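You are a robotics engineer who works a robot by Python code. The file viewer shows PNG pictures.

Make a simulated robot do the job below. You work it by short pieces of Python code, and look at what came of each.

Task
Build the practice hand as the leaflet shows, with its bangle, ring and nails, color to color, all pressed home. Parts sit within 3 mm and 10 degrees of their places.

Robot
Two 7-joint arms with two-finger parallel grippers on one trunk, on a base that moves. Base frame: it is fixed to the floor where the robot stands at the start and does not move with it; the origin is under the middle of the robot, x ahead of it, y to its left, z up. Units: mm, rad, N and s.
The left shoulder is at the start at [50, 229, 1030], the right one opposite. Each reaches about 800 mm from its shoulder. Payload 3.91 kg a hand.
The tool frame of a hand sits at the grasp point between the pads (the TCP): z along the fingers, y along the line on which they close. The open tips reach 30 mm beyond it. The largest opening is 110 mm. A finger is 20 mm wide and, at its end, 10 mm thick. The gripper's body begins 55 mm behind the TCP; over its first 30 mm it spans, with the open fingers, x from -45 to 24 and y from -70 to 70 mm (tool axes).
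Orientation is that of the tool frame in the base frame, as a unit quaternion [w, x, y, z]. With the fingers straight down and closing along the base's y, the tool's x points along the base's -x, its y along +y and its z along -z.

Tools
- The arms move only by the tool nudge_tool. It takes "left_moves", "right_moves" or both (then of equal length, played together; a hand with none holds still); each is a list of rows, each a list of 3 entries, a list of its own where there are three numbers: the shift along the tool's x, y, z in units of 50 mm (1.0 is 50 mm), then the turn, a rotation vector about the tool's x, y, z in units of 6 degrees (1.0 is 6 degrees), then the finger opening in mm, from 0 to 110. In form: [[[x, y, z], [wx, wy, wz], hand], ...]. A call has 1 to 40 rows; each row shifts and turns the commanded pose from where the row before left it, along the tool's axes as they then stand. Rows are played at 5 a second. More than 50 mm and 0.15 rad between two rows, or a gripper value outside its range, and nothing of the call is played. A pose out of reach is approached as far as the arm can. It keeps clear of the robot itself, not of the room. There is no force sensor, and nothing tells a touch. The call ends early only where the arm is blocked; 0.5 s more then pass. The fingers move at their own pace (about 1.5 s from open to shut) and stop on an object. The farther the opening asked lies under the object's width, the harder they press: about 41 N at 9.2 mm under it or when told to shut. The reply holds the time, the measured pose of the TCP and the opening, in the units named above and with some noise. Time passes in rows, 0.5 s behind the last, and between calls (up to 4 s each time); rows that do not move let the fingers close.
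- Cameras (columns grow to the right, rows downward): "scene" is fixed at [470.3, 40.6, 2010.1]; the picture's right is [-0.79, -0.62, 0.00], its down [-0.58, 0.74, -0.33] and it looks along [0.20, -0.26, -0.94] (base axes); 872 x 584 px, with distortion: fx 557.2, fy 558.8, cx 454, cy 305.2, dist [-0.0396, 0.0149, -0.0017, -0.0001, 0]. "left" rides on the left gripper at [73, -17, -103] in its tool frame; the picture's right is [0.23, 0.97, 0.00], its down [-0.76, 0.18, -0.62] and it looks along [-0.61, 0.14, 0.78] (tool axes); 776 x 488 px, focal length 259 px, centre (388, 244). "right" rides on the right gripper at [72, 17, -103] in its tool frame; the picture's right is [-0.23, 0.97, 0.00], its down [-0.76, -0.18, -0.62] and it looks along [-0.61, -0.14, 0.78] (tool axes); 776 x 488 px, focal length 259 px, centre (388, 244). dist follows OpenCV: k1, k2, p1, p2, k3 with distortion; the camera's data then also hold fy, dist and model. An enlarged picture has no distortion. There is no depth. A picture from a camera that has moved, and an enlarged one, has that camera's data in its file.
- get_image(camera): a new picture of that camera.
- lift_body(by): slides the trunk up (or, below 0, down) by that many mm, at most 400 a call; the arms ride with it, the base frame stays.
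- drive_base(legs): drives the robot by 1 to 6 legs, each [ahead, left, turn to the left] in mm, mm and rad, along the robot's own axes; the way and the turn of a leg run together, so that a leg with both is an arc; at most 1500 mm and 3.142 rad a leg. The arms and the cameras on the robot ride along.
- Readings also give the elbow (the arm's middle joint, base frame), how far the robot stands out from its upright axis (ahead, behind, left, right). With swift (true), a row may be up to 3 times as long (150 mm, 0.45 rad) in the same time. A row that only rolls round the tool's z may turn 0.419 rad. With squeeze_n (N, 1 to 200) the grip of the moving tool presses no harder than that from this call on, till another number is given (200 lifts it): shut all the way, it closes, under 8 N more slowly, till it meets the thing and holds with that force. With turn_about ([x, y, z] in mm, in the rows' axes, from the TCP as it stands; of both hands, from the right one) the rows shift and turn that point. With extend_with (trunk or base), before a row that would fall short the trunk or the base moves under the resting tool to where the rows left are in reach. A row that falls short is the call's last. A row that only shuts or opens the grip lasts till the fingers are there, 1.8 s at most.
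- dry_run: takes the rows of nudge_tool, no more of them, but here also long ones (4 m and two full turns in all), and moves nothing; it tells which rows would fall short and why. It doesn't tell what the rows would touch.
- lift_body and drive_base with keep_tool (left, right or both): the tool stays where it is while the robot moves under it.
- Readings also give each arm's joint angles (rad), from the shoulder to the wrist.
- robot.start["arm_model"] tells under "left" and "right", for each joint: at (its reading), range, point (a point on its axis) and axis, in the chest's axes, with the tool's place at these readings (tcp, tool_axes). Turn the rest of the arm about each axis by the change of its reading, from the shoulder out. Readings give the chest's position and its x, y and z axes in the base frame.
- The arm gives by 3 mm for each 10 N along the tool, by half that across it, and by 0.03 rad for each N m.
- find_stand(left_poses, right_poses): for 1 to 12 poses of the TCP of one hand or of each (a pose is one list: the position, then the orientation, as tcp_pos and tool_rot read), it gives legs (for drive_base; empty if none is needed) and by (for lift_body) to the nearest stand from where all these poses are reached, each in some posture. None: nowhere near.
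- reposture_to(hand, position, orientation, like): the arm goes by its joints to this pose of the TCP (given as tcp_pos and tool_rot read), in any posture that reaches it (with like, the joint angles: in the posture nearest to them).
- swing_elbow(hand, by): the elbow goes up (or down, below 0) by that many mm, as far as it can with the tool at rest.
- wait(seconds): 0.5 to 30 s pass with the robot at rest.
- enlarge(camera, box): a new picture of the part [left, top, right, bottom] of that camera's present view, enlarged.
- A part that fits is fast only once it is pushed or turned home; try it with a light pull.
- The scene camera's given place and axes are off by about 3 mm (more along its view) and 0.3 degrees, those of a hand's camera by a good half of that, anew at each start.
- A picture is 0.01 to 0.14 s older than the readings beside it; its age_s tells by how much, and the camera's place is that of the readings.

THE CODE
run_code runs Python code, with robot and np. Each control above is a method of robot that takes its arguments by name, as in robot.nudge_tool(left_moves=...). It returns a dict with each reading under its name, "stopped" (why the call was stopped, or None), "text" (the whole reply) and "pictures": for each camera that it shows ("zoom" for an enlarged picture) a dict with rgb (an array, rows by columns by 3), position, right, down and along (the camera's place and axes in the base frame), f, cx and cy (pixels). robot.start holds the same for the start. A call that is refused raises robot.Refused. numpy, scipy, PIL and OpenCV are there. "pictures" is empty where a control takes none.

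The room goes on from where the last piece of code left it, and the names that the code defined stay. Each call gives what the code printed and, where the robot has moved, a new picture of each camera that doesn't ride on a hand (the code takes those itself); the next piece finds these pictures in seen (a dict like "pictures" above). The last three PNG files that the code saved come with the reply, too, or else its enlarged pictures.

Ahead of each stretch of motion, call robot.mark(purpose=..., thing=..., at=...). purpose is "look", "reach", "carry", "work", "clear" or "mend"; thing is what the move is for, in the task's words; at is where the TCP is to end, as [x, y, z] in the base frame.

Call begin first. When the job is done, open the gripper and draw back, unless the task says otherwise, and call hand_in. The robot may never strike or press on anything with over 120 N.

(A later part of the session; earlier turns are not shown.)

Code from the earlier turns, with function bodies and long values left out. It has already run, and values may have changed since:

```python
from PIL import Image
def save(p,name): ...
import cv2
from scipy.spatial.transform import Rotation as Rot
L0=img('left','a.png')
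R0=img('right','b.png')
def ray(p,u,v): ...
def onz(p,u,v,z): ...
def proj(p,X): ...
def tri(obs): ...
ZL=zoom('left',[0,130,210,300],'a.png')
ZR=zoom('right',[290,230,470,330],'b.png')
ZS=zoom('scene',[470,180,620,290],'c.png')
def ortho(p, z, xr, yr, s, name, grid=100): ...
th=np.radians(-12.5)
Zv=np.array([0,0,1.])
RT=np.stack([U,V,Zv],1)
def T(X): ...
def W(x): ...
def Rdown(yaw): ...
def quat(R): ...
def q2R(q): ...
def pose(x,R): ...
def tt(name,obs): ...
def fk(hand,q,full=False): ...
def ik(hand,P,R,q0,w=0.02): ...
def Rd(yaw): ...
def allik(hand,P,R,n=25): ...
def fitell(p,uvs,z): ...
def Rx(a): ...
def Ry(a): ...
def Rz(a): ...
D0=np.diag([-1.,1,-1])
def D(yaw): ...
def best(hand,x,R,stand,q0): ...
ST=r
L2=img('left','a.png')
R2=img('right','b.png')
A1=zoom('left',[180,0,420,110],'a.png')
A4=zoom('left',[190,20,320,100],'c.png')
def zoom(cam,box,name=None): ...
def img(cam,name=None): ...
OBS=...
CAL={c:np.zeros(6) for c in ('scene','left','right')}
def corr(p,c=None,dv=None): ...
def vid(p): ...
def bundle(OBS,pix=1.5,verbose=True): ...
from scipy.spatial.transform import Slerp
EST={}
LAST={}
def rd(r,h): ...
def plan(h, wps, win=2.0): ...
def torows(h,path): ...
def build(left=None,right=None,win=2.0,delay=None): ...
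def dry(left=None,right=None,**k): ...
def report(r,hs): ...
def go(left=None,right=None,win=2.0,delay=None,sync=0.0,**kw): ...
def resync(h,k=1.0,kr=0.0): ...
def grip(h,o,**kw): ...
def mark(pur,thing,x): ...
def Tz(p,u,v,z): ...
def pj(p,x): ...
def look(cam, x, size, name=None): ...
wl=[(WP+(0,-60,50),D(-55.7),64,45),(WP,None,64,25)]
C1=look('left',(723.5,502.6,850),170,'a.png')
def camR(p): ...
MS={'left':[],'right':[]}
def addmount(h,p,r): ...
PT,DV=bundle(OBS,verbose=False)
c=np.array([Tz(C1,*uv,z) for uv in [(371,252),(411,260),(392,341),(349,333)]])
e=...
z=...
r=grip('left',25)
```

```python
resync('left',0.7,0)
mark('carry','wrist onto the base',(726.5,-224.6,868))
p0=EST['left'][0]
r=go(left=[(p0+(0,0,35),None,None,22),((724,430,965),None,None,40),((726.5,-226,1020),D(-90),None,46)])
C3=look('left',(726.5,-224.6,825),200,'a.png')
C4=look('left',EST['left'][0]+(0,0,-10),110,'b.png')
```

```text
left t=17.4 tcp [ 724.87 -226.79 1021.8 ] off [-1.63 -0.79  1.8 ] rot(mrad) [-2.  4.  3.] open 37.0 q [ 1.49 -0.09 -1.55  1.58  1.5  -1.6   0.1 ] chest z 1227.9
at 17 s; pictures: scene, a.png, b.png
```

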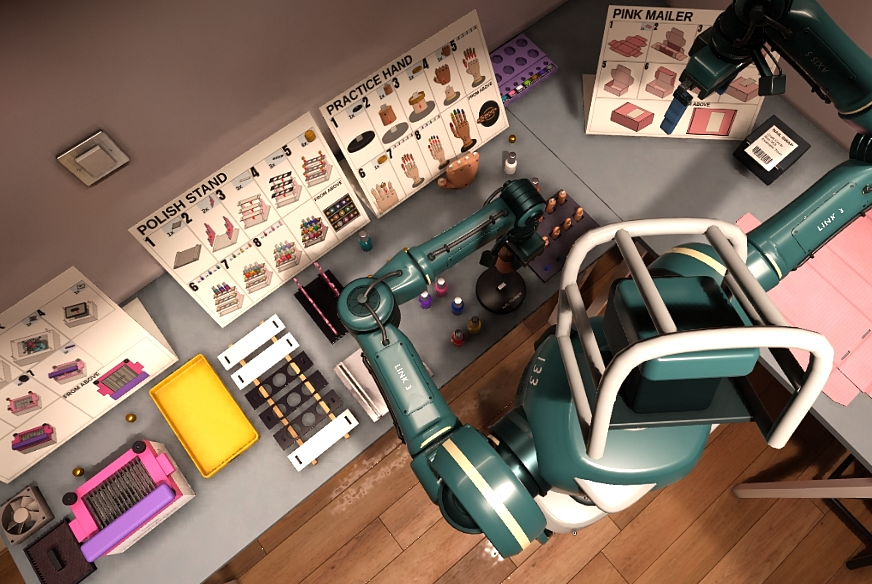

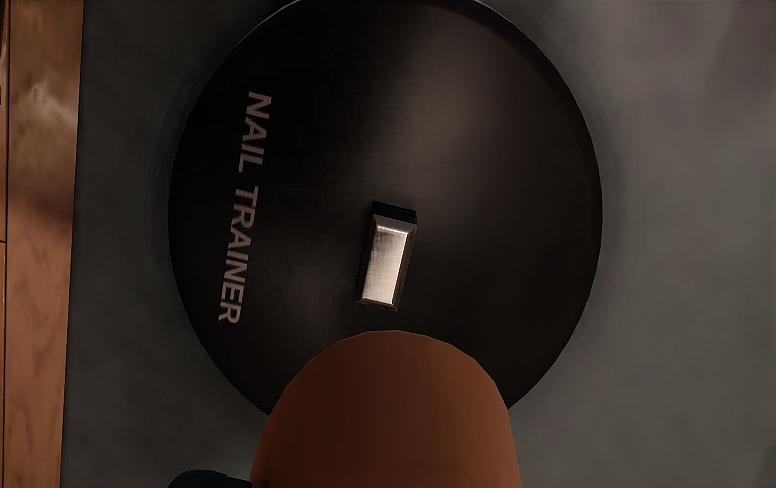

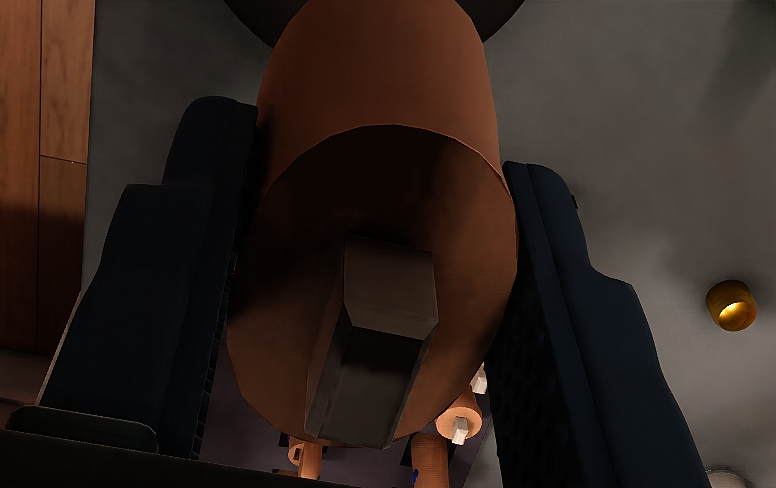

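```python
B3=look('right',(726.5,-224.6,830),180,'a.png')
B4=look('right',(726.5,-224.6,1000),180,'b.png')
OBS['basepeg'].append((C3,385,266))
PT,DV=bundle(OBS,verbose=False); print(PT['basepeg'],DV[vid(C3)][:3])
z=PT['basepeg'][2]
c=np.array([Tz(C3,*uv,z) for uv in [(379,227),(407,232),(391,305),(362,299)]]);print(c,c.mean(0))
print('cam',T(C3['position']))
zt=T(C3['position'])[2]-103
e=[(385,124),(430,130),(470,150),(500,180),(516,220),(517,270),(505,315),(480,368),(440,418),(400,440),(305,441),(270,424),(243,393),(227,340),(230,290),(243,235),(265,190),(297,157),(335,134)]
for dz in (-2,0,2): print(zt+dz,fitell(C4,e,zt+dz))
for dz in (-50,-52,-54): print(np.array([Tz(C3,*uv,zt+dz) for uv in [(280,390),(310,358),(350,336),(390,330),(430,336),(470,355),(497,385)]]).T)
print([Tz(C4,*uv,zt+17.5) for uv in [(355,328),(424,340),(385,448),(317,437)]])
```

```text
scene [-1.53 -0.93 -2.17] [-7.    2.25 -5.73]
left [-2.29 -1.43  0.21] [-3.81 -1.16  0.08]
right [-0.91 -0.17 -1.06] [ 0.25 -1.33 -1.11]
[ 725.98 -226.83  831.45] [-0.06  0.15 -0.04]
[[ 722.52 -218.54  831.45]
 [ 729.58 -218.06  831.45]
 [ 729.91 -235.94  831.45]
 [ 722.26 -236.21  831.45]] [ 726.07 -227.18  831.45]
cam [ 708.85 -155.46 1123.5 ]
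1018.5 [ 724.33 -229.75   38.34   55.8     0.16]
1020.5 [ 723.99 -228.31   37.6    54.73    0.16]
1022.5 [ 723.64 -226.87   36.86   53.66    0.16]
[[ 706.11  709.38  714.16  719.33  724.89  730.99  735.91]
 [-212.17 -206.77 -202.56 -200.51 -200.03 -201.25 -204.41]
 [ 970.5   970.5   970.5   970.5   970.5   970.5   970.5 ]]
[[ 706.1   709.42  714.26  719.5   725.13  731.31  736.3 ]
 [-212.92 -207.45 -203.18 -201.11 -200.62 -201.86 -205.06]
 [ 968.5   968.5   968.5   968.5   968.5   968.5   968.5 ]]
[[ 706.1   709.46  714.37  719.67  725.38  731.64  736.69]
 [-213.67 -208.13 -203.81 -201.71 -201.21 -202.47 -205.71]
 [ 966.5   966.5   966.5   966.5   966.5   966.5   966.5 ]]
[array([ 720.27, -218.81, 1038.  ]), array([ 728.31, -218.67, 1038.  ]), array([ 728.21, -236.47, 1038.  ]), array([ 719.53, -236.58, 1038.  ])]
at 17 s; pictures: a.png, b.png
```

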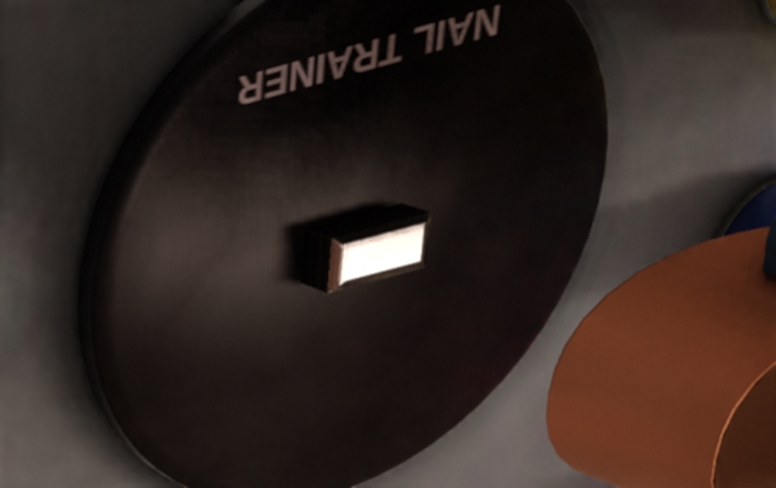

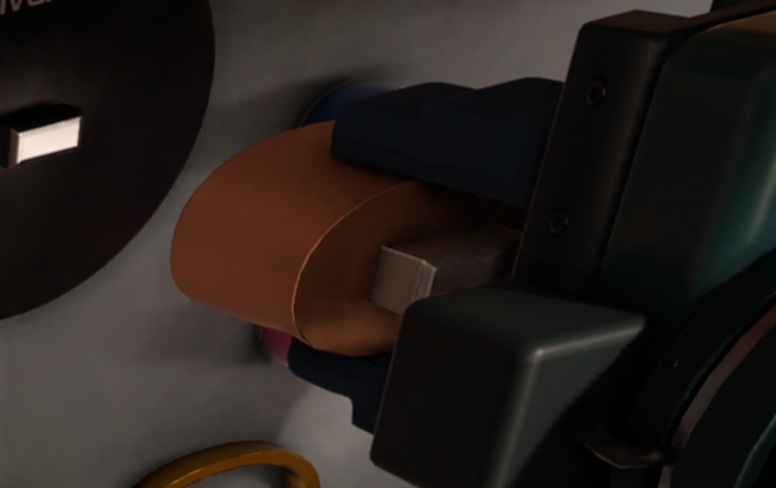

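```python
EST['left'][0]=np.array([724.0,-227.7,1021.0])   # from here on: the wrist's axis
r=go(left=[((726.05,-227.15,930),None,None,35),((726.05,-227.15,892),None,None,20)])
C5=look('left',(715,-224.6,825),170,'a.png'); B5=look('right',(726.5,-224.6,835),150,'b.png')
print(T(C5['position']))
```

```text
left t=19.0 tcp [ 728.12 -227.6   889.  ] off [ 2.07 -0.45 -3.  ] rot(mrad) [-2.  4. -0.] open 37.0 q [ 1.27 -0.11 -1.75  1.45  1.29 -1.39  0.04] chest z 1232.4
[ 709.72 -153.84  991.9 ]
at 19 s; pictures: scene, a.png, b.png
```

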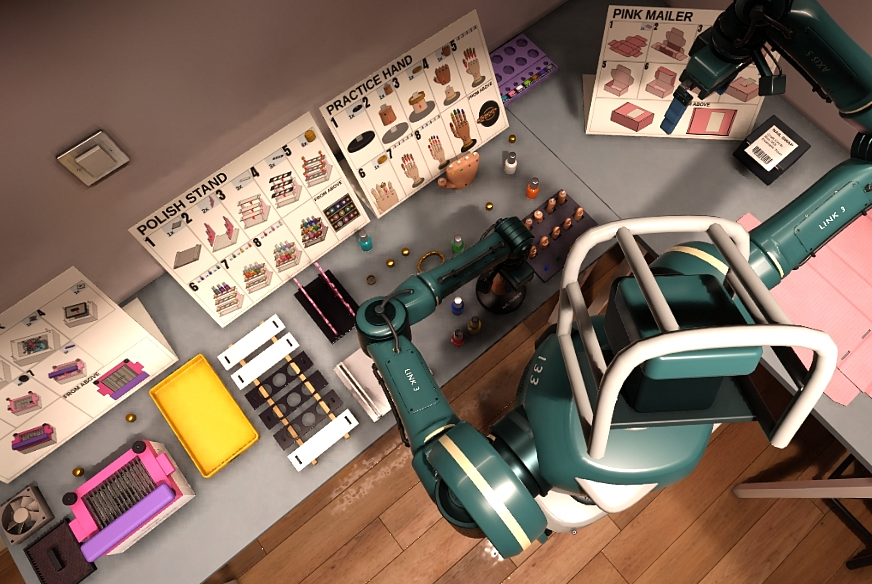

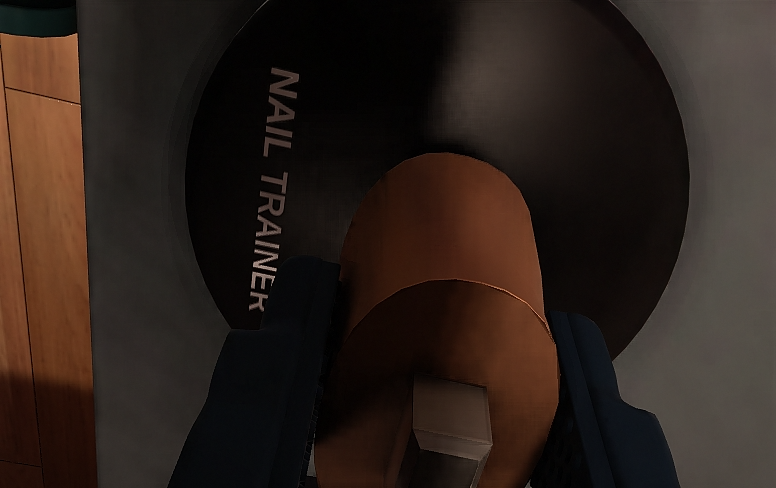

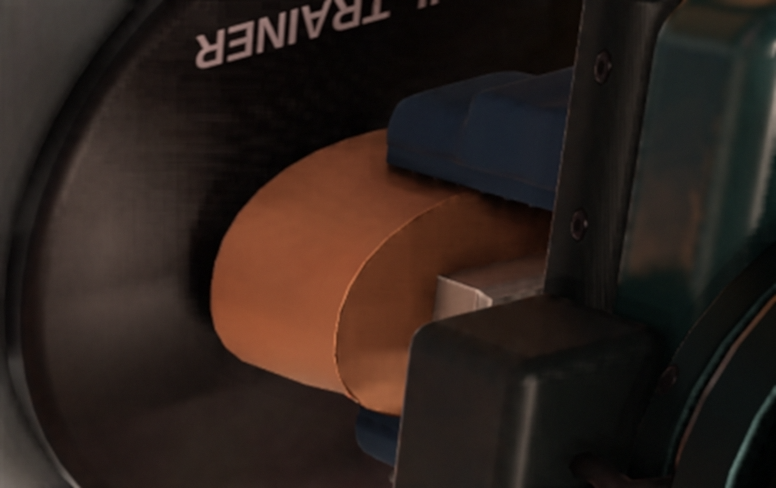

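```python
def rect(p,c,z,half,s,grid=0,name=None,gain=1.0):
    # view of plane z round table point c; up=+u, left=+v
    hu,hv=half if hasattr(half,'__len__') else (half,half)
    us=c[0]+hu-np.arange(int(2*hu*s))/s; vs=c[1]+hv-np.arange(int(2*hv*s))/s
    X,Y=np.meshgrid(us,vs,indexing='ij')
    uv=pj(p,np.stack([X.ravel(),Y.ravel(),np.full(X.size,z)],1)).astype(np.float32)
    im=cv2.remap(p['rgb'],uv[:,0].reshape(X.shape),uv[:,1].reshape(X.shape),cv2.INTER_CUBIC)
    im=np.ascontiguousarray(np.clip(im*gain,0,255).astype(np.uint8))
    if grid:
        for x in np.arange(np.ceil(us[-1]/grid)*grid,us[0],grid):
            r_=int(round((us[0]-x)*s)); im[r_:r_+1,::4]=(0,255,255); cv2.putText(im,str(int(x)),(2,r_-2),0,0.4,(0,255,255),1)
        for y in np.arange(np.ceil(vs[-1]/grid)*grid,vs[0],grid):
            c_=int(round((vs[0]-y)*s)); im[::4,c_:c_+1]=(0,255,255); cv2.putText(im,str(int(y)),(c_+2,12),0,0.4,(0,255,255),1)
    if name: Image.fromarray(im).save(name)
    return im
def shift(pa,pb,c,z,half,s=8,srch=5):
    hu,hv=half
    a=cv2.cvtColor(rect(pa,c,z,half,s),cv2.COLOR_RGB2GRAY).astype(np.float32); b=cv2.cvtColor(rect(pb,c,z,(hu+srch,hv+srch),s),cv2.COLOR_RGB2GRAY).astype(np.float32)
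    m=cv2.matchTemplate(b,a,cv2.TM_CCOEFF_NORMED); i,j=np.unravel_index(m.argmax(),m.shape)
    return np.array([srch-i/s,srch-j/s]),round(float(m.max()),2)
print(Tz(C3,260,95,814),Tz(C3,228,322,814))
for v in (-203,-225,-245):
    print(v,shift(C3,C5,(688,v),814,(6,9)),shift(C3,B3,(688,v),814,(6,9)),shift(C3,A1,(688,v),814,(6,9)))
zt=T(C5['position'])[2]-103
print(np.array([Tz(C5,*uv,zt-52) for uv in [(370,190),(410,159),(445,152),(485,163),(520,192)]]).T)
print(np.array([Tz(C5,*uv,zt) for uv in [(415,374),(487,388)]]).T, np.array([Tz(C4,*uv,1020.5) for uv in [(346,238),(432,251)]]).T)
Image.fromarray(np.hstack([rect(C3,(726,-227),814,62,4,10,gain=2),rect(C5,(726,-227),814,62,4,10,gain=2)])).save('a.png')
```

```text
[ 687.95 -199.94  814.  ] [ 688.35 -255.56  814.  ]
-203 (array([-0.12,  2.12]), 0.97) (array([0.88, 0.62]), 0.97) (array([0.12, 0.38]), 0.9)
-225 (array([-0.25,  2.  ]), 0.94) (array([0.88, 0.62]), 0.96) (array([0.12, 0.38]), 0.95)
-245 (array([-0.25,  2.  ]), 0.83) (array([0.88, 0.62]), 0.94) (array([0.12, 0.38]), 0.88)
[[ 708.87  715.18  721.33  729.23  737.37]
 [-209.48 -201.95 -199.19 -199.44 -203.24]
 [ 836.9   836.9   836.9   836.9   836.9 ]]
[[ 720.03  731.27]
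 [-216.35 -216.3 ]
 [ 888.9   888.9 ]] [[ 718.8   729.94]
 [-218.24 -217.61]
 [1020.5  1020.5 ]]
at 19 s; pictures: a.png
```

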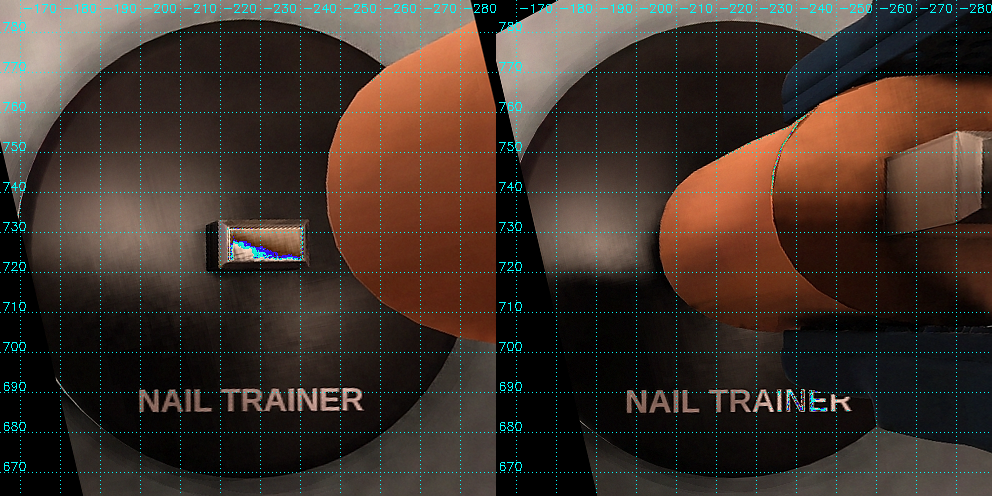

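```python
def rel(h,d): return EST[h][0]+np.array(d,float)
EST['left'][0][2]=889.0
r=go(left=[(rel('left',(0.4,0.9,-3)),None,None,6),(rel('left',(0.4,0.9,-15)),None,None,6)],win=1.0)
print(T(img('left')['position'])[2]-103)
```

```text
left t=20.0 tcp [ 727.86 -224.59  876.7 ] off [1.41 1.66 2.7 ] rot(mrad) [3. 3. 4.] open 37.0 q [ 1.25 -0.11 -1.77  1.43  1.27 -1.38  0.04] chest z 1232.4
877.1
at 20 s; pictures: scene
```

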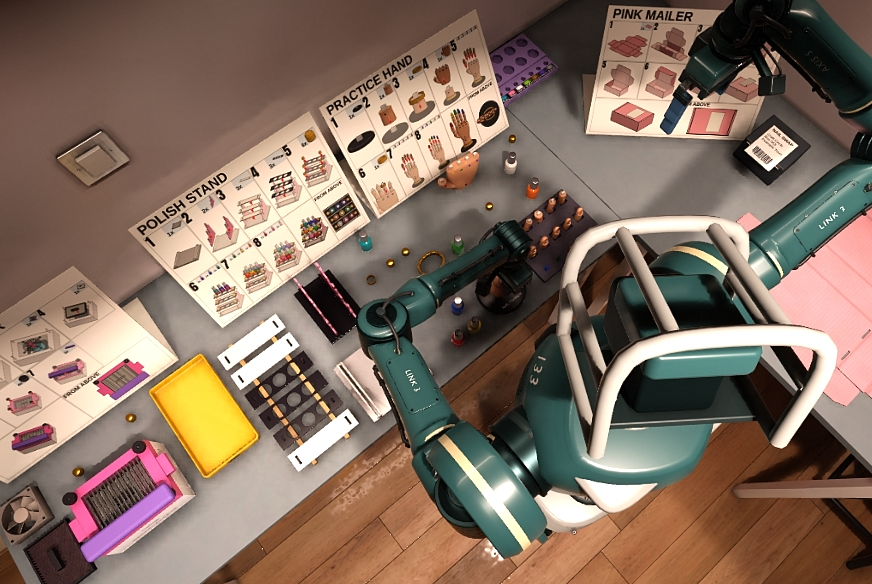

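```python
mark('work','wrist pressed home on the base',(726.5,-226,866))
r=go(left=[(rel('left',(0,0,-14)),None,None,5)],win=1.0)
C6=look('left',(715,-224.6,825),170,'a.png'); B6=look('right',(726.5,-224.6,835),150,'b.png')
print(T(C6['position'])[2]-103, shift(C3,C6,(688,-207),814,(6,9)), shift(B3,B6,(688,-235),814,(6,15)))
```

```text
left t=21.0 tcp [ 727.65 -224.53  868.6 ] off [1.2  1.72 8.6 ] rot(mrad) [4. 2. 1.] open 36.9 q [ 1.23 -0.11 -1.78  1.41  1.26 -1.36  0.03] chest z 1231.4
869.1 (array([0.12, 0.  ]), 0.97) (array([-0.88,  1.62]), 0.9)
at 21 s; pictures: scene, a.png, b.png
```

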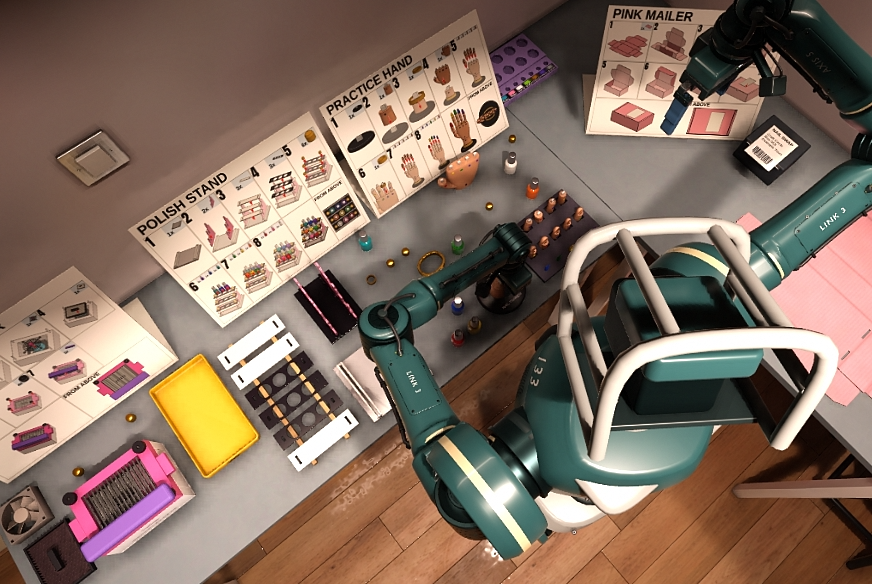

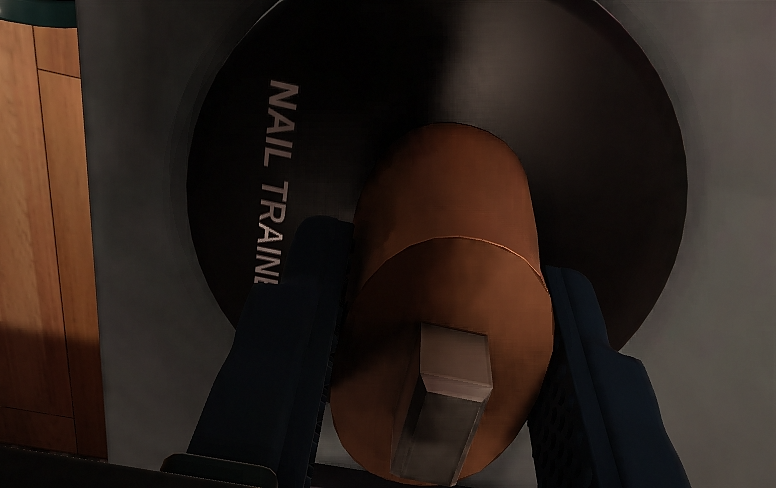

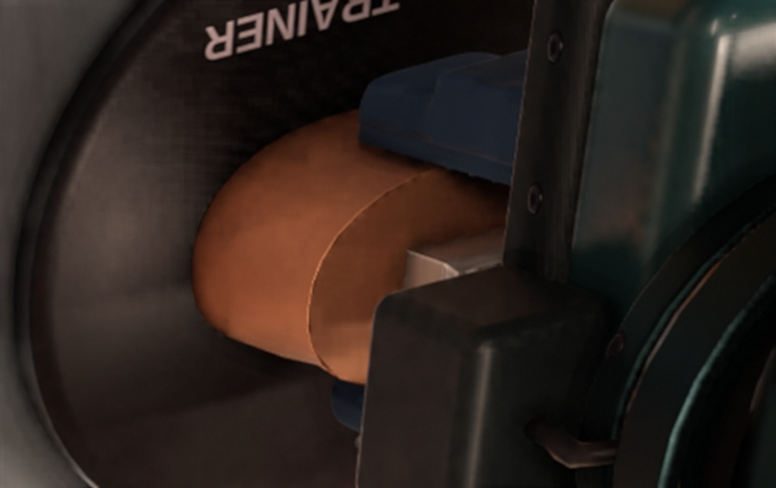

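```python
def again(p,name=None):
    # same part of the same camera's view as picture p
    q=img(p['cam']); k=p['f']/q['f']; H,Wd=p['rgb'].shape[:2]
    l=q['cx']-p['cx']/k; t=q['cy']-p['cy']/k
    return zoom(p['cam'],[max(l,0),max(t,0),l+Wd/k,t+H/k],name)
def pxshift(pa,pb,box,srch=25):
    l,t,r_,b=[int(x) for x in box]; g=lambda p:cv2.cvtColor(p['rgb'],cv2.COLOR_RGB2GRAY).astype(np.float32)
    B=cv2.copyMakeBorder(g(pb),srch,srch,srch,srch,cv2.BORDER_REPLICATE)
    m=cv2.matchTemplate(B[t:b+2*srch,l:r_+2*srch],g(pa)[t:b,l:r_],cv2.TM_CCOEFF_NORMED); i,j=np.unravel_index(m.argmax(),m.shape)
    def sub(a,b,c): return 0.5*(a-c)/(a-2*b+c) if a-2*b+c<0 else 0
    di=sub(*m[i-1:i+2,j]) if 0<i<2*srch else 0; dj=sub(*m[i,j-1:j+2]) if 0<j<2*srch else 0
    return np.array([j+dj-srch-(pb['cx']-pa['cx']),i+di-srch-(pb['cy']-pa['cy'])]),round(float(m.max()),2)
mark('work','light pull on the wrist',(726.5,-226,872))
r=go(left=[(rel('left',(0,0,14)),None,None,6)],win=1.0)
C7=again(C6,'a.png'); B7=again(B6,'b.png')
print(T(C7['position'])[2]-103,C7['f'],C6['f'],C7['cx'],C6['cx'])
print('text in left',pxshift(C6,C7,(255,70,305,170)),'wrist in left',pxshift(C6,C7,(400,220,520,380)))
print('text in right',pxshift(B6,B7,(195,5,330,70)),'wrist in right',pxshift(B6,B7,(290,200,360,350)))
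```

```text
left t=22.2 tcp [ 728.46 -224.97  870.9 ] off [ 2.01  1.28 -3.1 ] rot(mrad) [ 1.  4. -0.] open 37.0 q [ 1.24 -0.11 -1.77  1.41  1.26 -1.37  0.03] chest z 1232.0
871.4 725.4 725.5 431.9 431.8
text in left (array([ 0.08, -0.03]), 0.99) wrist in left (array([0.51, 0.04]), 0.97)
text in right (array([ 2.97, -1.5 ]), 0.99) wrist in right (array([3.05, 0.69]), 0.98)
at 22 s; pictures: scene, a.png, b.png
```

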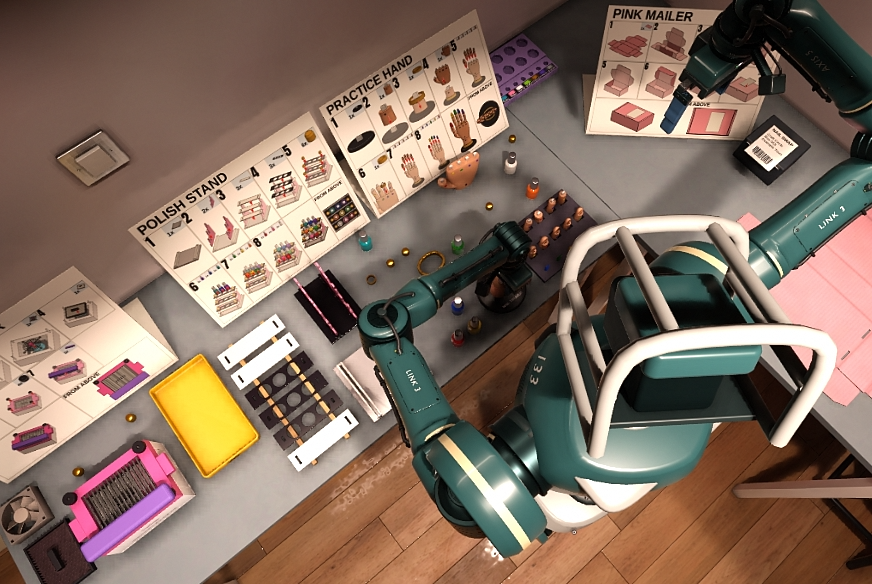

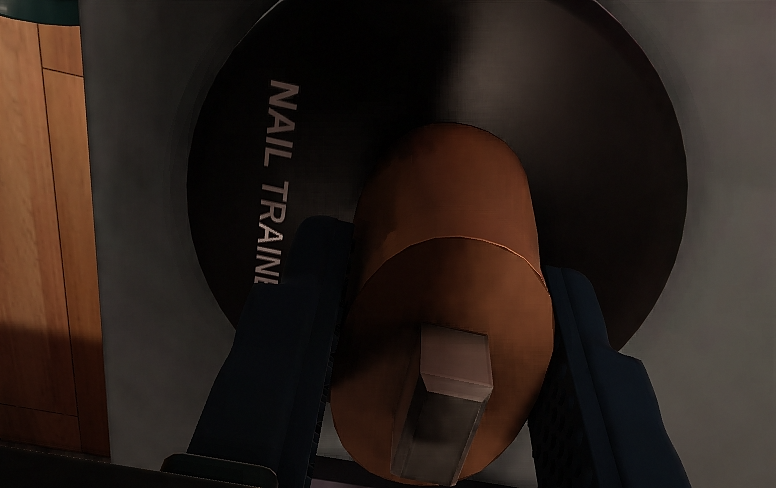

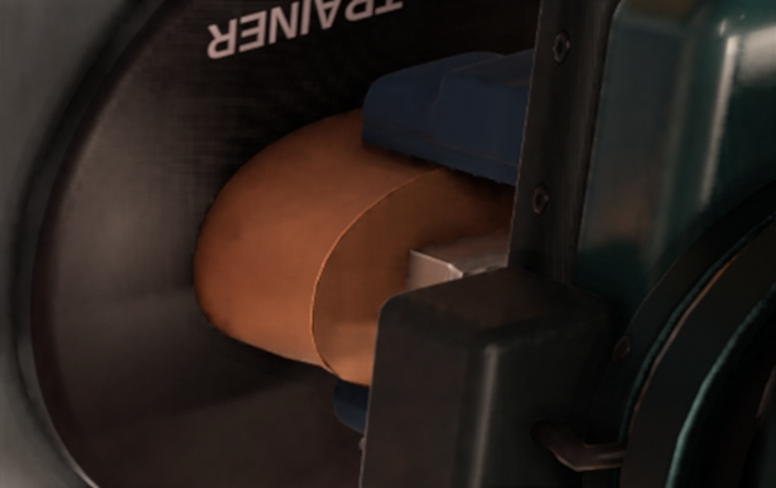

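```python
r=go(left=[(rel('left',(0,0,-5.5)),None,None,6)],win=1.0)
mark('clear','wrist',(661,-48,983))
r=grip('left',56)
resync('left',1.0,0.5)
ROBS=Rz(22)@Rx(-90)@D0
wl=[(rel('left',(0,0,65)),None,None,28),((690,-130,985),Slerp([0,1],Rot.from_matrix(np.array([D(-90),ROBS])))(0.35).as_matrix(),None,40),((661,-48,983),ROBS,None,40)]
dry(left=wl)
stand=np.array([378,-106.4,1230.]); Rh=Rz(np.degrees(-0.2251-th))
q=np.array(r['left_joint angles'])
for p_,R_,o in plan('left',wl)[::3]:
    o=best('left',p_,R_,stand,q); q=o[0]; print(p_,*o)
```

```text
left t=23.0 tcp [ 728.58 -225.96  868.9 ] off [2.13 0.29 0.4 ] rot(mrad) [ 3.  0. -0.] open 37.0 q [ 1.23 -0.11 -1.78  1.41  1.26 -1.36  0.03] chest z 1232.3
left t=23.7 tcp [ 728.12 -225.76  869.3 ] off [1.67 0.49 0.8 ] rot(mrad) [ 3. -3. -0.] open 55.9 q [ 1.23 -0.11 -1.77  1.41  1.26 -1.36  0.03] chest z 1232.2
22 rows: every row is in reach
[ 728.12 -225.76  876.52] [ 1.24 -0.11 -1.76  1.42  1.26 -1.39  0.03] 0.0 0.29 [ 716.4    68.04 1128.24]
[ 724.   -215.41  938.35] [ 1.41 -0.04 -1.73  1.58  1.43 -1.36  0.12] 0.0 0.37 [ 732.41   92.01 1176.13]
[ 705.78 -169.63  964.02] [ 1.32  0.29 -1.6   1.87  1.47 -1.21  0.3 ] 0.0 0.64 [ 721.38  191.96 1155.04]
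[ 689.2  -127.57  984.13] [ 1.19  0.6  -1.5   2.09  1.52 -0.99  0.4 ] 0.0 0.42 [ 676.89  281.14 1132.93]
[ 681.25 -105.26  984.4 ] [ 1.    0.82 -1.44  2.18  1.58 -0.7   0.42] 0.0 0.33 [ 620.06  335.53 1110.53]
[673.64 -83.73 983.87] [ 0.75  0.98 -1.36  2.24  1.77 -0.39  0.28] 0.0 0.28 [ 558.51  369.94 1094.75]
[666.03 -62.21 983.35] [ 0.15  1.   -0.92  2.26  2.13 -0.29 -0.08] 0.0 0.25 [ 466.99  374.14 1051.93]
[661. -48. 983.] [-0.29  0.82 -0.54  2.26  2.17 -0.36 -0.13] 0.0 0.25 [ 380.73  341.87 1015.09]
at 24 s; pictures: scene
```

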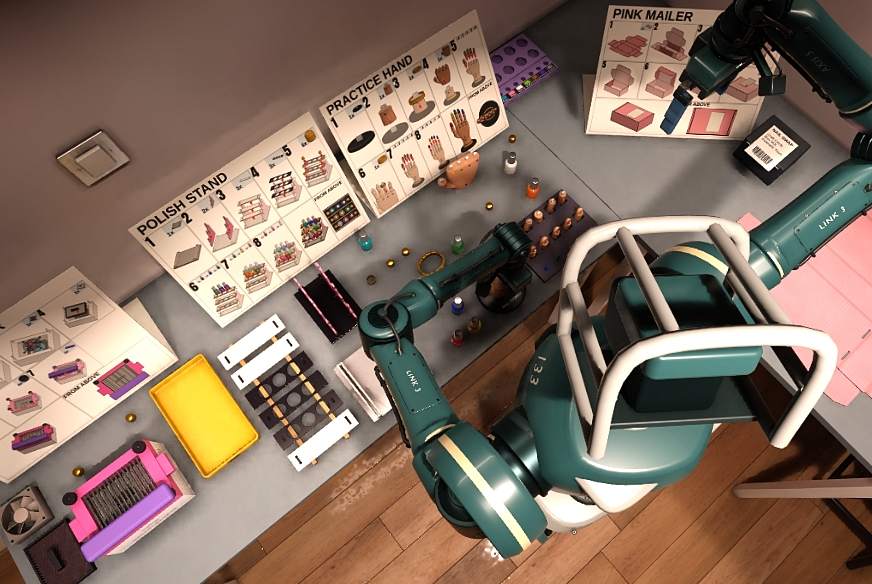

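```python
r=go(left=wl); print(T(r['left_elbow']))
O0=img('left','a.png'); O1=look('left',(727,-225,840),200,'b.png')
```

```text
left t=28.6 tcp [662.43 -48.17 982.4 ] off [ 1.43 -0.17 -0.6 ] rot(mrad) [ 3.  1. -2.] open 55.9 q [-0.23  0.89 -0.63  2.26  2.38 -0.29 -0.32] chest z 1229.6
[ 400.19  354.83 1027.8 ]
at 29 s; pictures: scene, a.png, b.png
```

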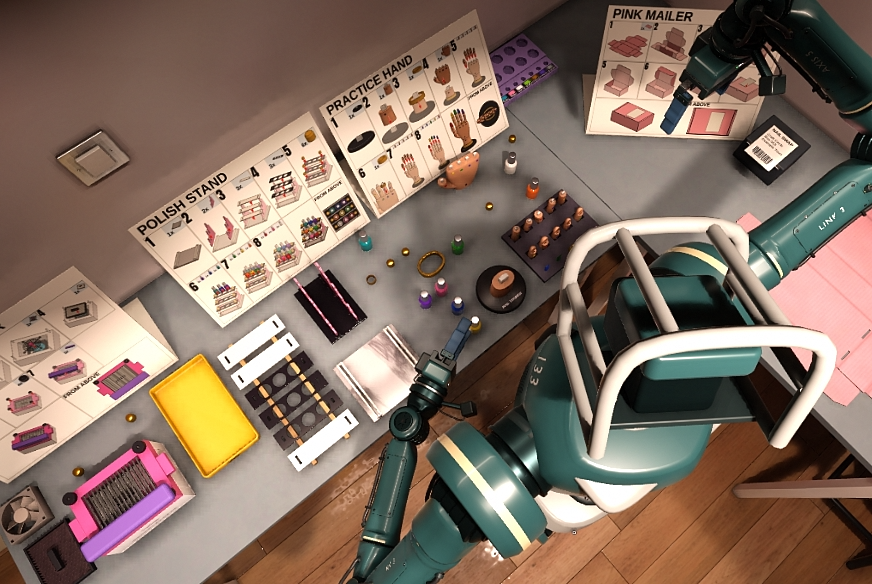

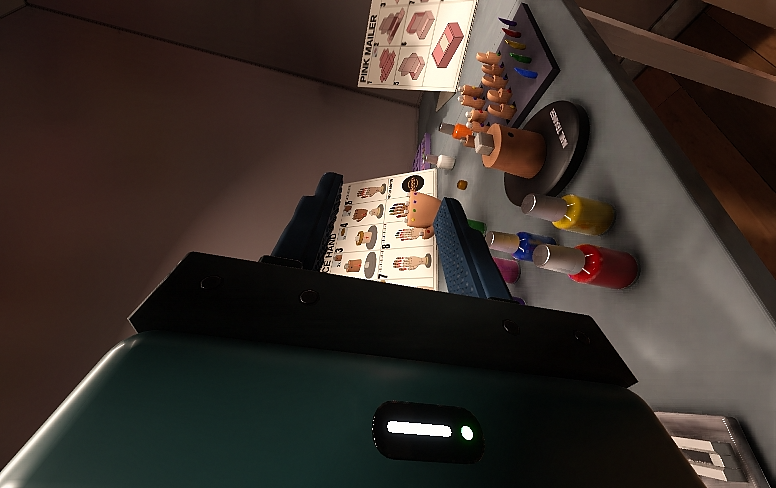

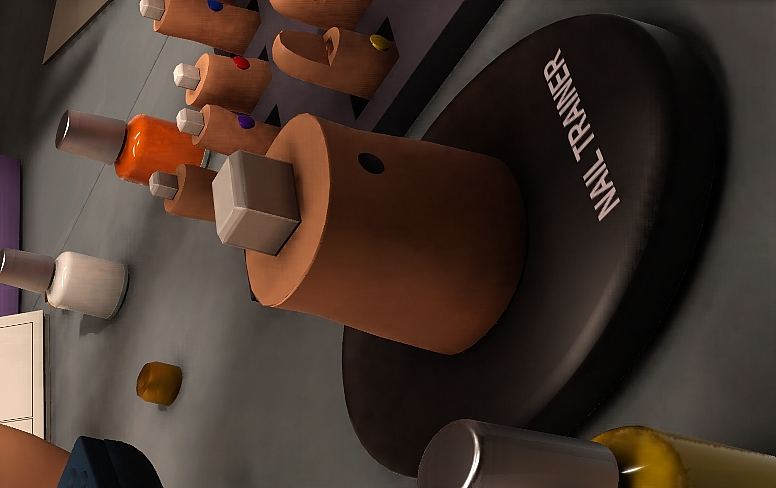

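```python
def upright(p,x,size,name=None,Wd=776,H=584,gain=1.0):
    pc=corr(p); o=pc['position']; d=W(x)-o; dist=np.linalg.norm(d); d=d/dist
    rt=np.cross(d,Zv); rt/=np.linalg.norm(rt); dn=np.cross(d,rt); f=Wd*dist/size
    xx,yy=np.meshgrid((np.arange(Wd)-Wd/2)/f,(np.arange(H)-H/2)/f)
    P=o+100*(d+xx.reshape(-1,1)*rt+yy.reshape(-1,1)*dn)
    uv=proj(pc,P).astype(np.float32)
    im=cv2.remap(p['rgb'],uv[:,0].reshape(H,Wd),uv[:,1].reshape(H,Wd),cv2.INTER_CUBIC)
    if gain!=1: im=np.clip(255*(im/255.)**(1/gain),0,255).astype(np.uint8)
    # keep it as an uncorrected picture of the same camera
    c=CAL[p['cam']]; Rp=camR(p); Rcorr=np.stack([pc['right'],pc['down'],pc['along']],1); M=Rp@Rcorr.T
    q=dict(rgb=im,position=p['position'],right=M@rt,down=M@dn,along=M@d,f=f,cx=Wd/2,cy=H/2,cam=p['cam'],Rc=Rp)
    if name: save(q,name)
    return q
def corr(p,c=None,dv=None):
    c=CAL[p['cam']] if c is None else c
    if 'Rv' not in p: p['Rv']=camR(p)
    Rv=p['Rv']; Rc=p.get('Rc',Rv)
    pos=np.array(p['position'])+Rc@c[:3]; Rv=Rot.from_rotvec(Rc@c[3:]).as_matrix()@Rv
    if dv is not None: pos=pos+dv[:3]; Rv=Rot.from_rotvec(dv[3:]).as_matrix()@Rv
    q=dict(p); q.update(position=pos,right=Rv[:,0],down=Rv[:,1],along=Rv[:,2]); return q
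def lookup(cam,x,size,name=None,gain=1.3,Wd=776,H=584):
    p=img(cam); pc=corr(p); d=W(x)-pc['position']; d/=np.linalg.norm(d); rt=np.cross(d,Zv); rt/=np.linalg.norm(rt); dn=np.cross(d,rt)
    uv=proj(pc,[W(x)+a*size/2*rt+b*size/2*H/Wd*dn for a in (-1,1) for b in (-1,1)]); hh,ww=p['rgb'].shape[:2]
    lo=np.maximum(uv.min(0),0); hi=np.minimum(uv.max(0),(ww,hh))
    return upright(zoom(cam,[lo[0],lo[1],hi[0],hi[1]]),x,size,name,Wd,H,gain)
O2=lookup('left',(727,-225,845),130,'a.png',gain=1.6)
O3=lookup('left',(780,-400,830),170,'b.png')
O4=lookup('left',(720,-410,825),170,'c.png')
```

```text
at 29 s; pictures: a.png, b.png, c.png
```

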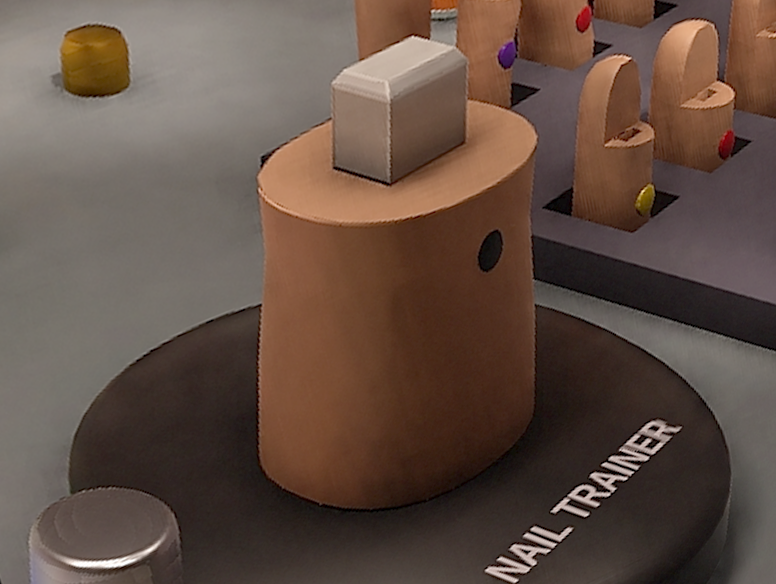

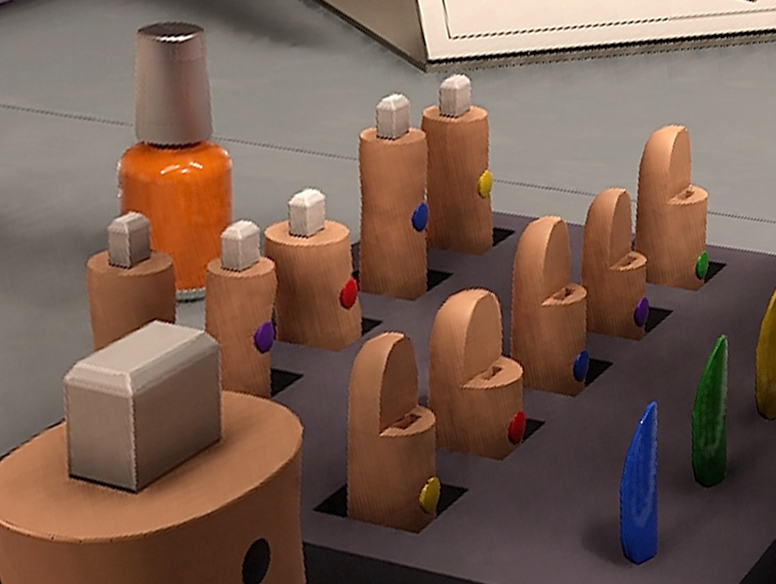

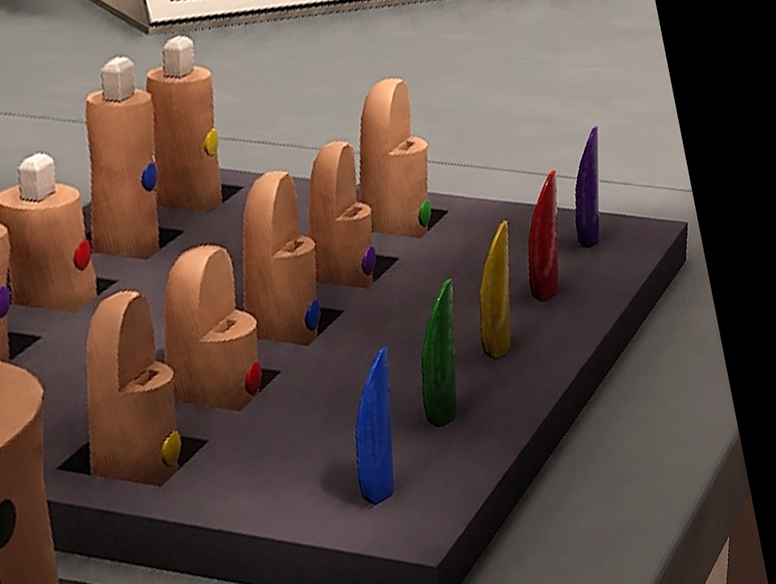

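```python
for n,uv in dict(sg=(130,218),sp=(240,227),sr=(307,195),sb=(394,98),sy=(456,78)).items(): OBS[n].append((O3,*uv))
OBS['trayNL'].append((O4,438,568)); OBS['trayNR'].append((O4,686,224))
for n,a,b in [('nb',(385,346),(459,444)),('ng',(449,278),(523,393)),('ny',(504,220),(586,341)),('nr',(555,170),(650,289)),('np',(597,126),(710,241))]: OBS[n]=[(O4,*a),(ZS,*b)]
OBS['nb'].append((ZL,170,209)); OBS['ng'].append((ZL,65,178))
for n,a,b,c in [('ty',(409,421),(375,380),(A4,654,108)),('tr',(490,374),(435,331),(A4,508,69)),('tb',(566,293),(500,277),(A4,346,31)),('tp',(627,260),(560,232),(A1,136,55)),('tg',(689,194),(624,178),(A1,42,34))]: OBS[n]=[(O3,*a),(ZS,*b),c]
PT,DV=bundle(OBS)
rr=robot.start
q0=np.array(ST['right_joint angles'])
q1,e,m,el=best('right',(850,-200,1040),D(-84),stand,np.array([1.5,0.45,-1.6,1.5,-1.6,1.5,-0.6])); print(q1,e,m,el)
for s_ in np.linspace(0,1,9):
    p_,R_,pts=fk('right',q0+(q1-q0)*s_,True); print(p_+stand,R_[:,2],pts[3]+stand)
dry(right=[((850,-200,1040),D(-84),70,45),((877,-141,832),None,None,45),((727,-225,950),D(-90),None,45),((1006,-340,900),None,None,45)])
```

```text
basepeg [ 726.22 -226.64  832.8 ] 0.5
sg [ 805.97 -338.68  859.67] 0.6
sp [ 806.86 -381.43  845.24] 1.3
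sr [ 807.04 -410.4   844.36] 1.3
sb [ 807.83 -453.64  856.82] 0.6
sy [ 808.34 -488.44  853.77] 1.6
trayNL [ 676.38 -318.19  809.97] 4.7
trayFL [ 827.52 -315.24  812.37] 2.8
trayNR [ 679.51 -517.96  809.74] 1.7
trayFR [ 831.39 -516.68  808.69] 1.6
pink [ 811.4  -119.98  868.42] 0.7
green [ 867.99 -215.51  868.68] 0.1
teal [1012.25  -53.4   869.25] 0.3
purplecap [810.82 -73.34 869.44] 0.7
ring [936.02 -10.86 808.38] 1.4
bangle [ 877.   -141.72  815.76] 1.1
wristpeg [723.68 498.72 869.69] 2.4
wristdot [709.1  488.94 841.39] 0.8
pdp [ 990.89 -373.93  879.09] 0.9
pdb [ 992.06 -351.46  879.04] 0.3
pdg [ 994.83 -329.31  879.14] 0.2
pdy [ 999.38 -307.52  879.19] 0.2
pdr [1000.63 -285.72  844.78] 0.4
ppr [1013.68 -284.51  855.5 ] 0.5
ppp [1000.36 -373.35  897.44] 0.1
ppb [1003.61 -351.8   897.08] 0.3
ppg [1006.64 -330.06  896.68] 0.2
nb [ 696.33 -344.75  839.8 ] 1.0
ng [ 696.79 -382.5   840.16] 0.9
ny [ 697.57 -420.75  840.04] 0.7
nr [ 697.99 -460.01  839.59] 0.2
np [ 698.25 -496.53  839.96] 0.4
ty [ 744.94 -341.45  827.37] 1.8
tr [ 745.77 -379.49  823.51] 2.2
tb [ 746.37 -417.59  828.98] 1.9
tp [ 747.02 -456.01  824.89] 1.2
tg [ 747.1  -493.94  830.52] 2.7
scene [-0.62 -0.08 -2.14] [-5.85  1.33 -4.86]
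left [-1.59 -0.39 -0.44] [-3.28 -2.37 -0.29]
right [-0.67 -0.17 -1.07] [-0.1  -0.8  -0.59]
[ 1.81  0.46 -1.89  1.65 -1.37  1.35 -0.55] 0.0 0.66 [ 707.02 -457.3  1291.65]
[ 657.7  -510.79 1315.25] [-0. -0. -1.] [ 411.74 -613.7  1367.1 ]
[ 678.45 -535.33 1261.06] [ 0.03  0.21 -0.98] [ 413.15 -636.04 1306.86]
[ 712.08 -527.32 1203.44] [ 0.04  0.38 -0.92] [ 437.   -645.24 1250.7 ]
[ 752.91 -486.95 1153.46] [ 0.    0.49 -0.87] [ 479.67 -640.9  1207.31]
[ 790.92 -421.72 1116.83] [-0.06  0.54 -0.84] [ 534.44 -623.49 1183.22]
[ 817.43 -345.06 1092.03] [-0.12  0.51 -0.85] [ 592.7  -594.33 1181.62]
[ 830.61 -273.3  1072.88] [-0.16  0.4  -0.9 ] [ 645.59 -555.37 1202.07]
[ 837.37 -221.58 1054.62] [-0.12  0.22 -0.97] [ 685.48 -508.89 1240.8 ]
[ 850. -200. 1040.] [ 0.  0. -1.] [ 707.02 -457.3  1291.65]
30 rows: right hand would fall short: row 11, 12, 13, 14, 15, 16, 17, 29, 30 (row 11: joint 1, 2 at its end (1 is at the shoulder); short by 8.0 mm and 0.017 rad; another posture of the arm reaches the last pose; with extend_with the robot looks for a place from which the rows are in reach)
at 29 s; pictures: scene
```

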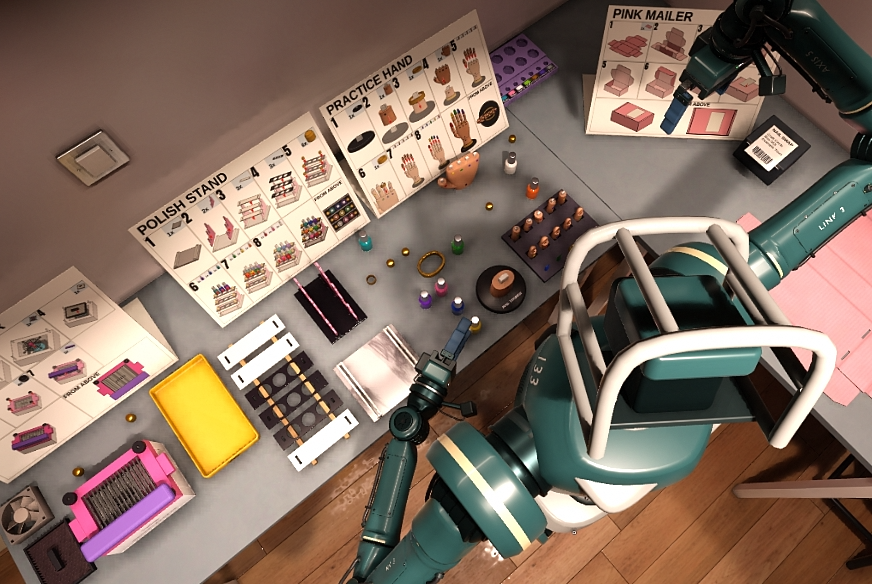

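```python
mark('reach','bangle',(877,-141.7,833))
ps=pose((850,-190,1020),RT@D(-84))
r=robot.reposture_to(hand='right',position=ps[:3],orientation=ps[3:],like=[float(a) for a in q1]); LAST['r']=r
EST['right']=[np.array([850,-190,1020.]),D(-84)]; report(r,['right'])
E0=img('right')
r=go(right=[((877,-141.7,950),None,66,35),((877,-141.7,905),None,66,25)])
E1=look('right',(877,-141.7,815),200,'a.png'); img('right','b.png'); O5=lookup('left',(877,-141.7,850),250,'c.png')
```

```text
right t=32.9 tcp [ 850.17 -191.84 1021.  ] off [ 0.17 -1.84  1.  ] rot(mrad) [ 3.  0. -1.] open 109.9 q [ 1.76  0.43 -1.88  1.63 -1.41  1.33 -0.53] chest z 1229.4
right t=34.7 tcp [ 877.08 -141.32  903.1 ] off [ 0.08  0.38 -1.9 ] rot(mrad) [ 1.  2. -1.] open 66.2 q [ 1.51  0.2  -1.94  1.31 -1.52  1.19 -0.57] chest z 1229.4
at 35 s; pictures: scene, a.png, b.png, c.png
```

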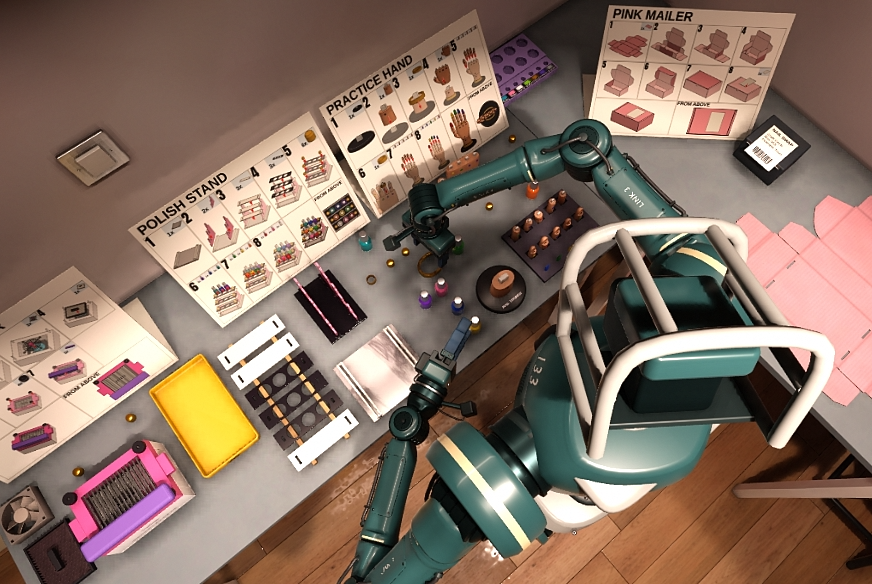

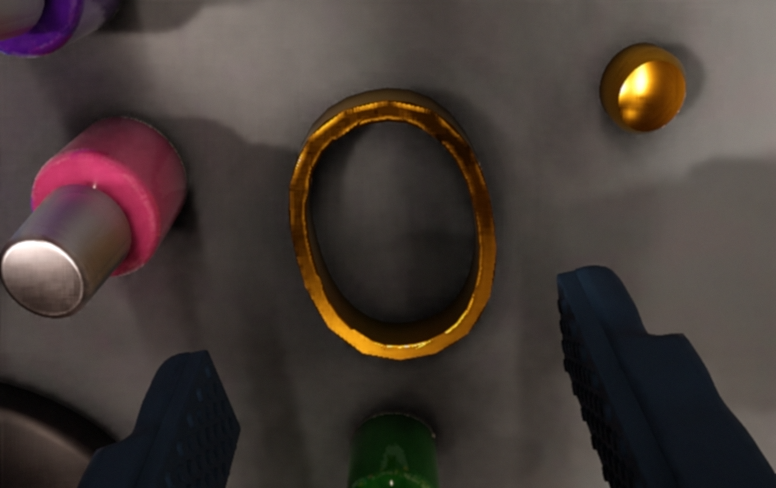

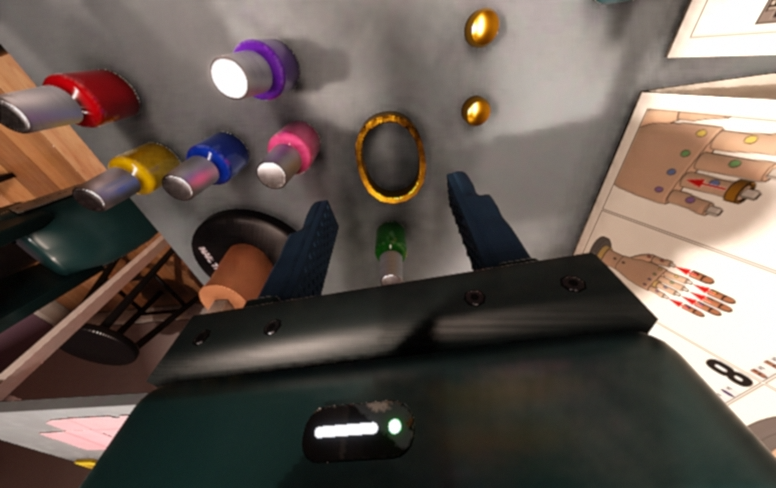

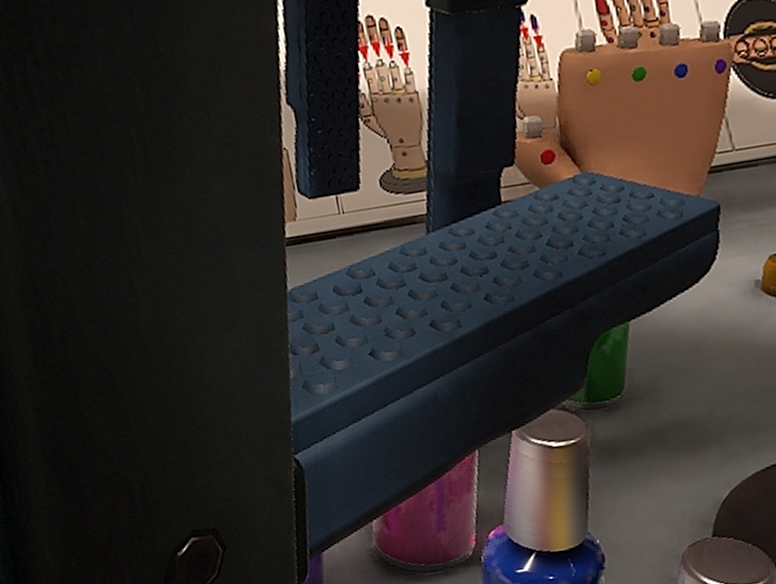

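```python
OBS['pink'].append((E1,40,277))
eo=[(390,100),(430,108),(462,140),(484,190),(496,240),(492,290),(468,333),(435,354),(400,360),(362,353),(330,327),(303,280),(291,225),(291,185),(305,145),(345,110)]
e=fitell(E1,eo,815); uv=pj(E1,(e[0],e[1],815))[0]; OBS['bangle'].append((E1,*uv))
for n,uv in dict(pdy=(594,76),pdg=(639,73),pdb=(682,70),pdp=(720,66),pdr=(547,156)).items(): OBS[n].append((O5,*uv))
PT,DV=bundle(OBS,verbose=False); print(PT['bangle'],PT['pink'],PT['pdy'],PT['pdp'],DV[vid(E1)][:3])
z=PT['bangle'][2]
print(fitell(E1,eo,z))
print(Tz(E1,403,345,z),[Tz(E1,402,322,zz) for zz in (798,800,802,804)])
print('tray bottom',tt('',[(corr(ZL),302,157),(corr(ZR),462,179),(corr(ZS),431,547)]))
print('tips',[Tz(E1,*uv,903.5-30) for uv in [(207,351),(240,428),(558,274)]],T(E1['position']))
```

```text
scene [-1.    0.64 -2.05] [-5.13  1.54 -4.55]
left [-1.42 -0.05 -0.26] [-2.57 -2.82 -0.1 ]
right [-1.43  0.27 -0.2 ] [ 0.53 -0.02 -0.52]
[ 877.39 -141.94  815.75] [ 811.56 -119.91  868.4 ] [ 999.86 -307.91  878.67] [ 991.58 -374.39  878.43] [-0.2  -0.11 -0.16]
[ 877.93 -142.2    52.26   69.66    4.95]
[ 876.99 -171.32  815.75] [array([ 876.82, -173.17,  798.  ]), array([ 876.9 , -172.16,  800.  ]), array([ 876.98, -171.16,  802.  ]), array([ 877.05, -170.15,  804.  ])]
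 [ 676.4  -318.35  800.06] [0.45, 0.25, 0.57]
tray bottom [ 676.4  -318.35  800.06]
tips [array([ 840.79, -136.59,  873.5 ]), array([ 842.8 , -155.41,  873.5 ]), array([ 909.29, -129.09,  873.5 ])] [ 886.15  -68.12 1006.5 ]
at 35 s; pictures: none, as the robot has not moved
```

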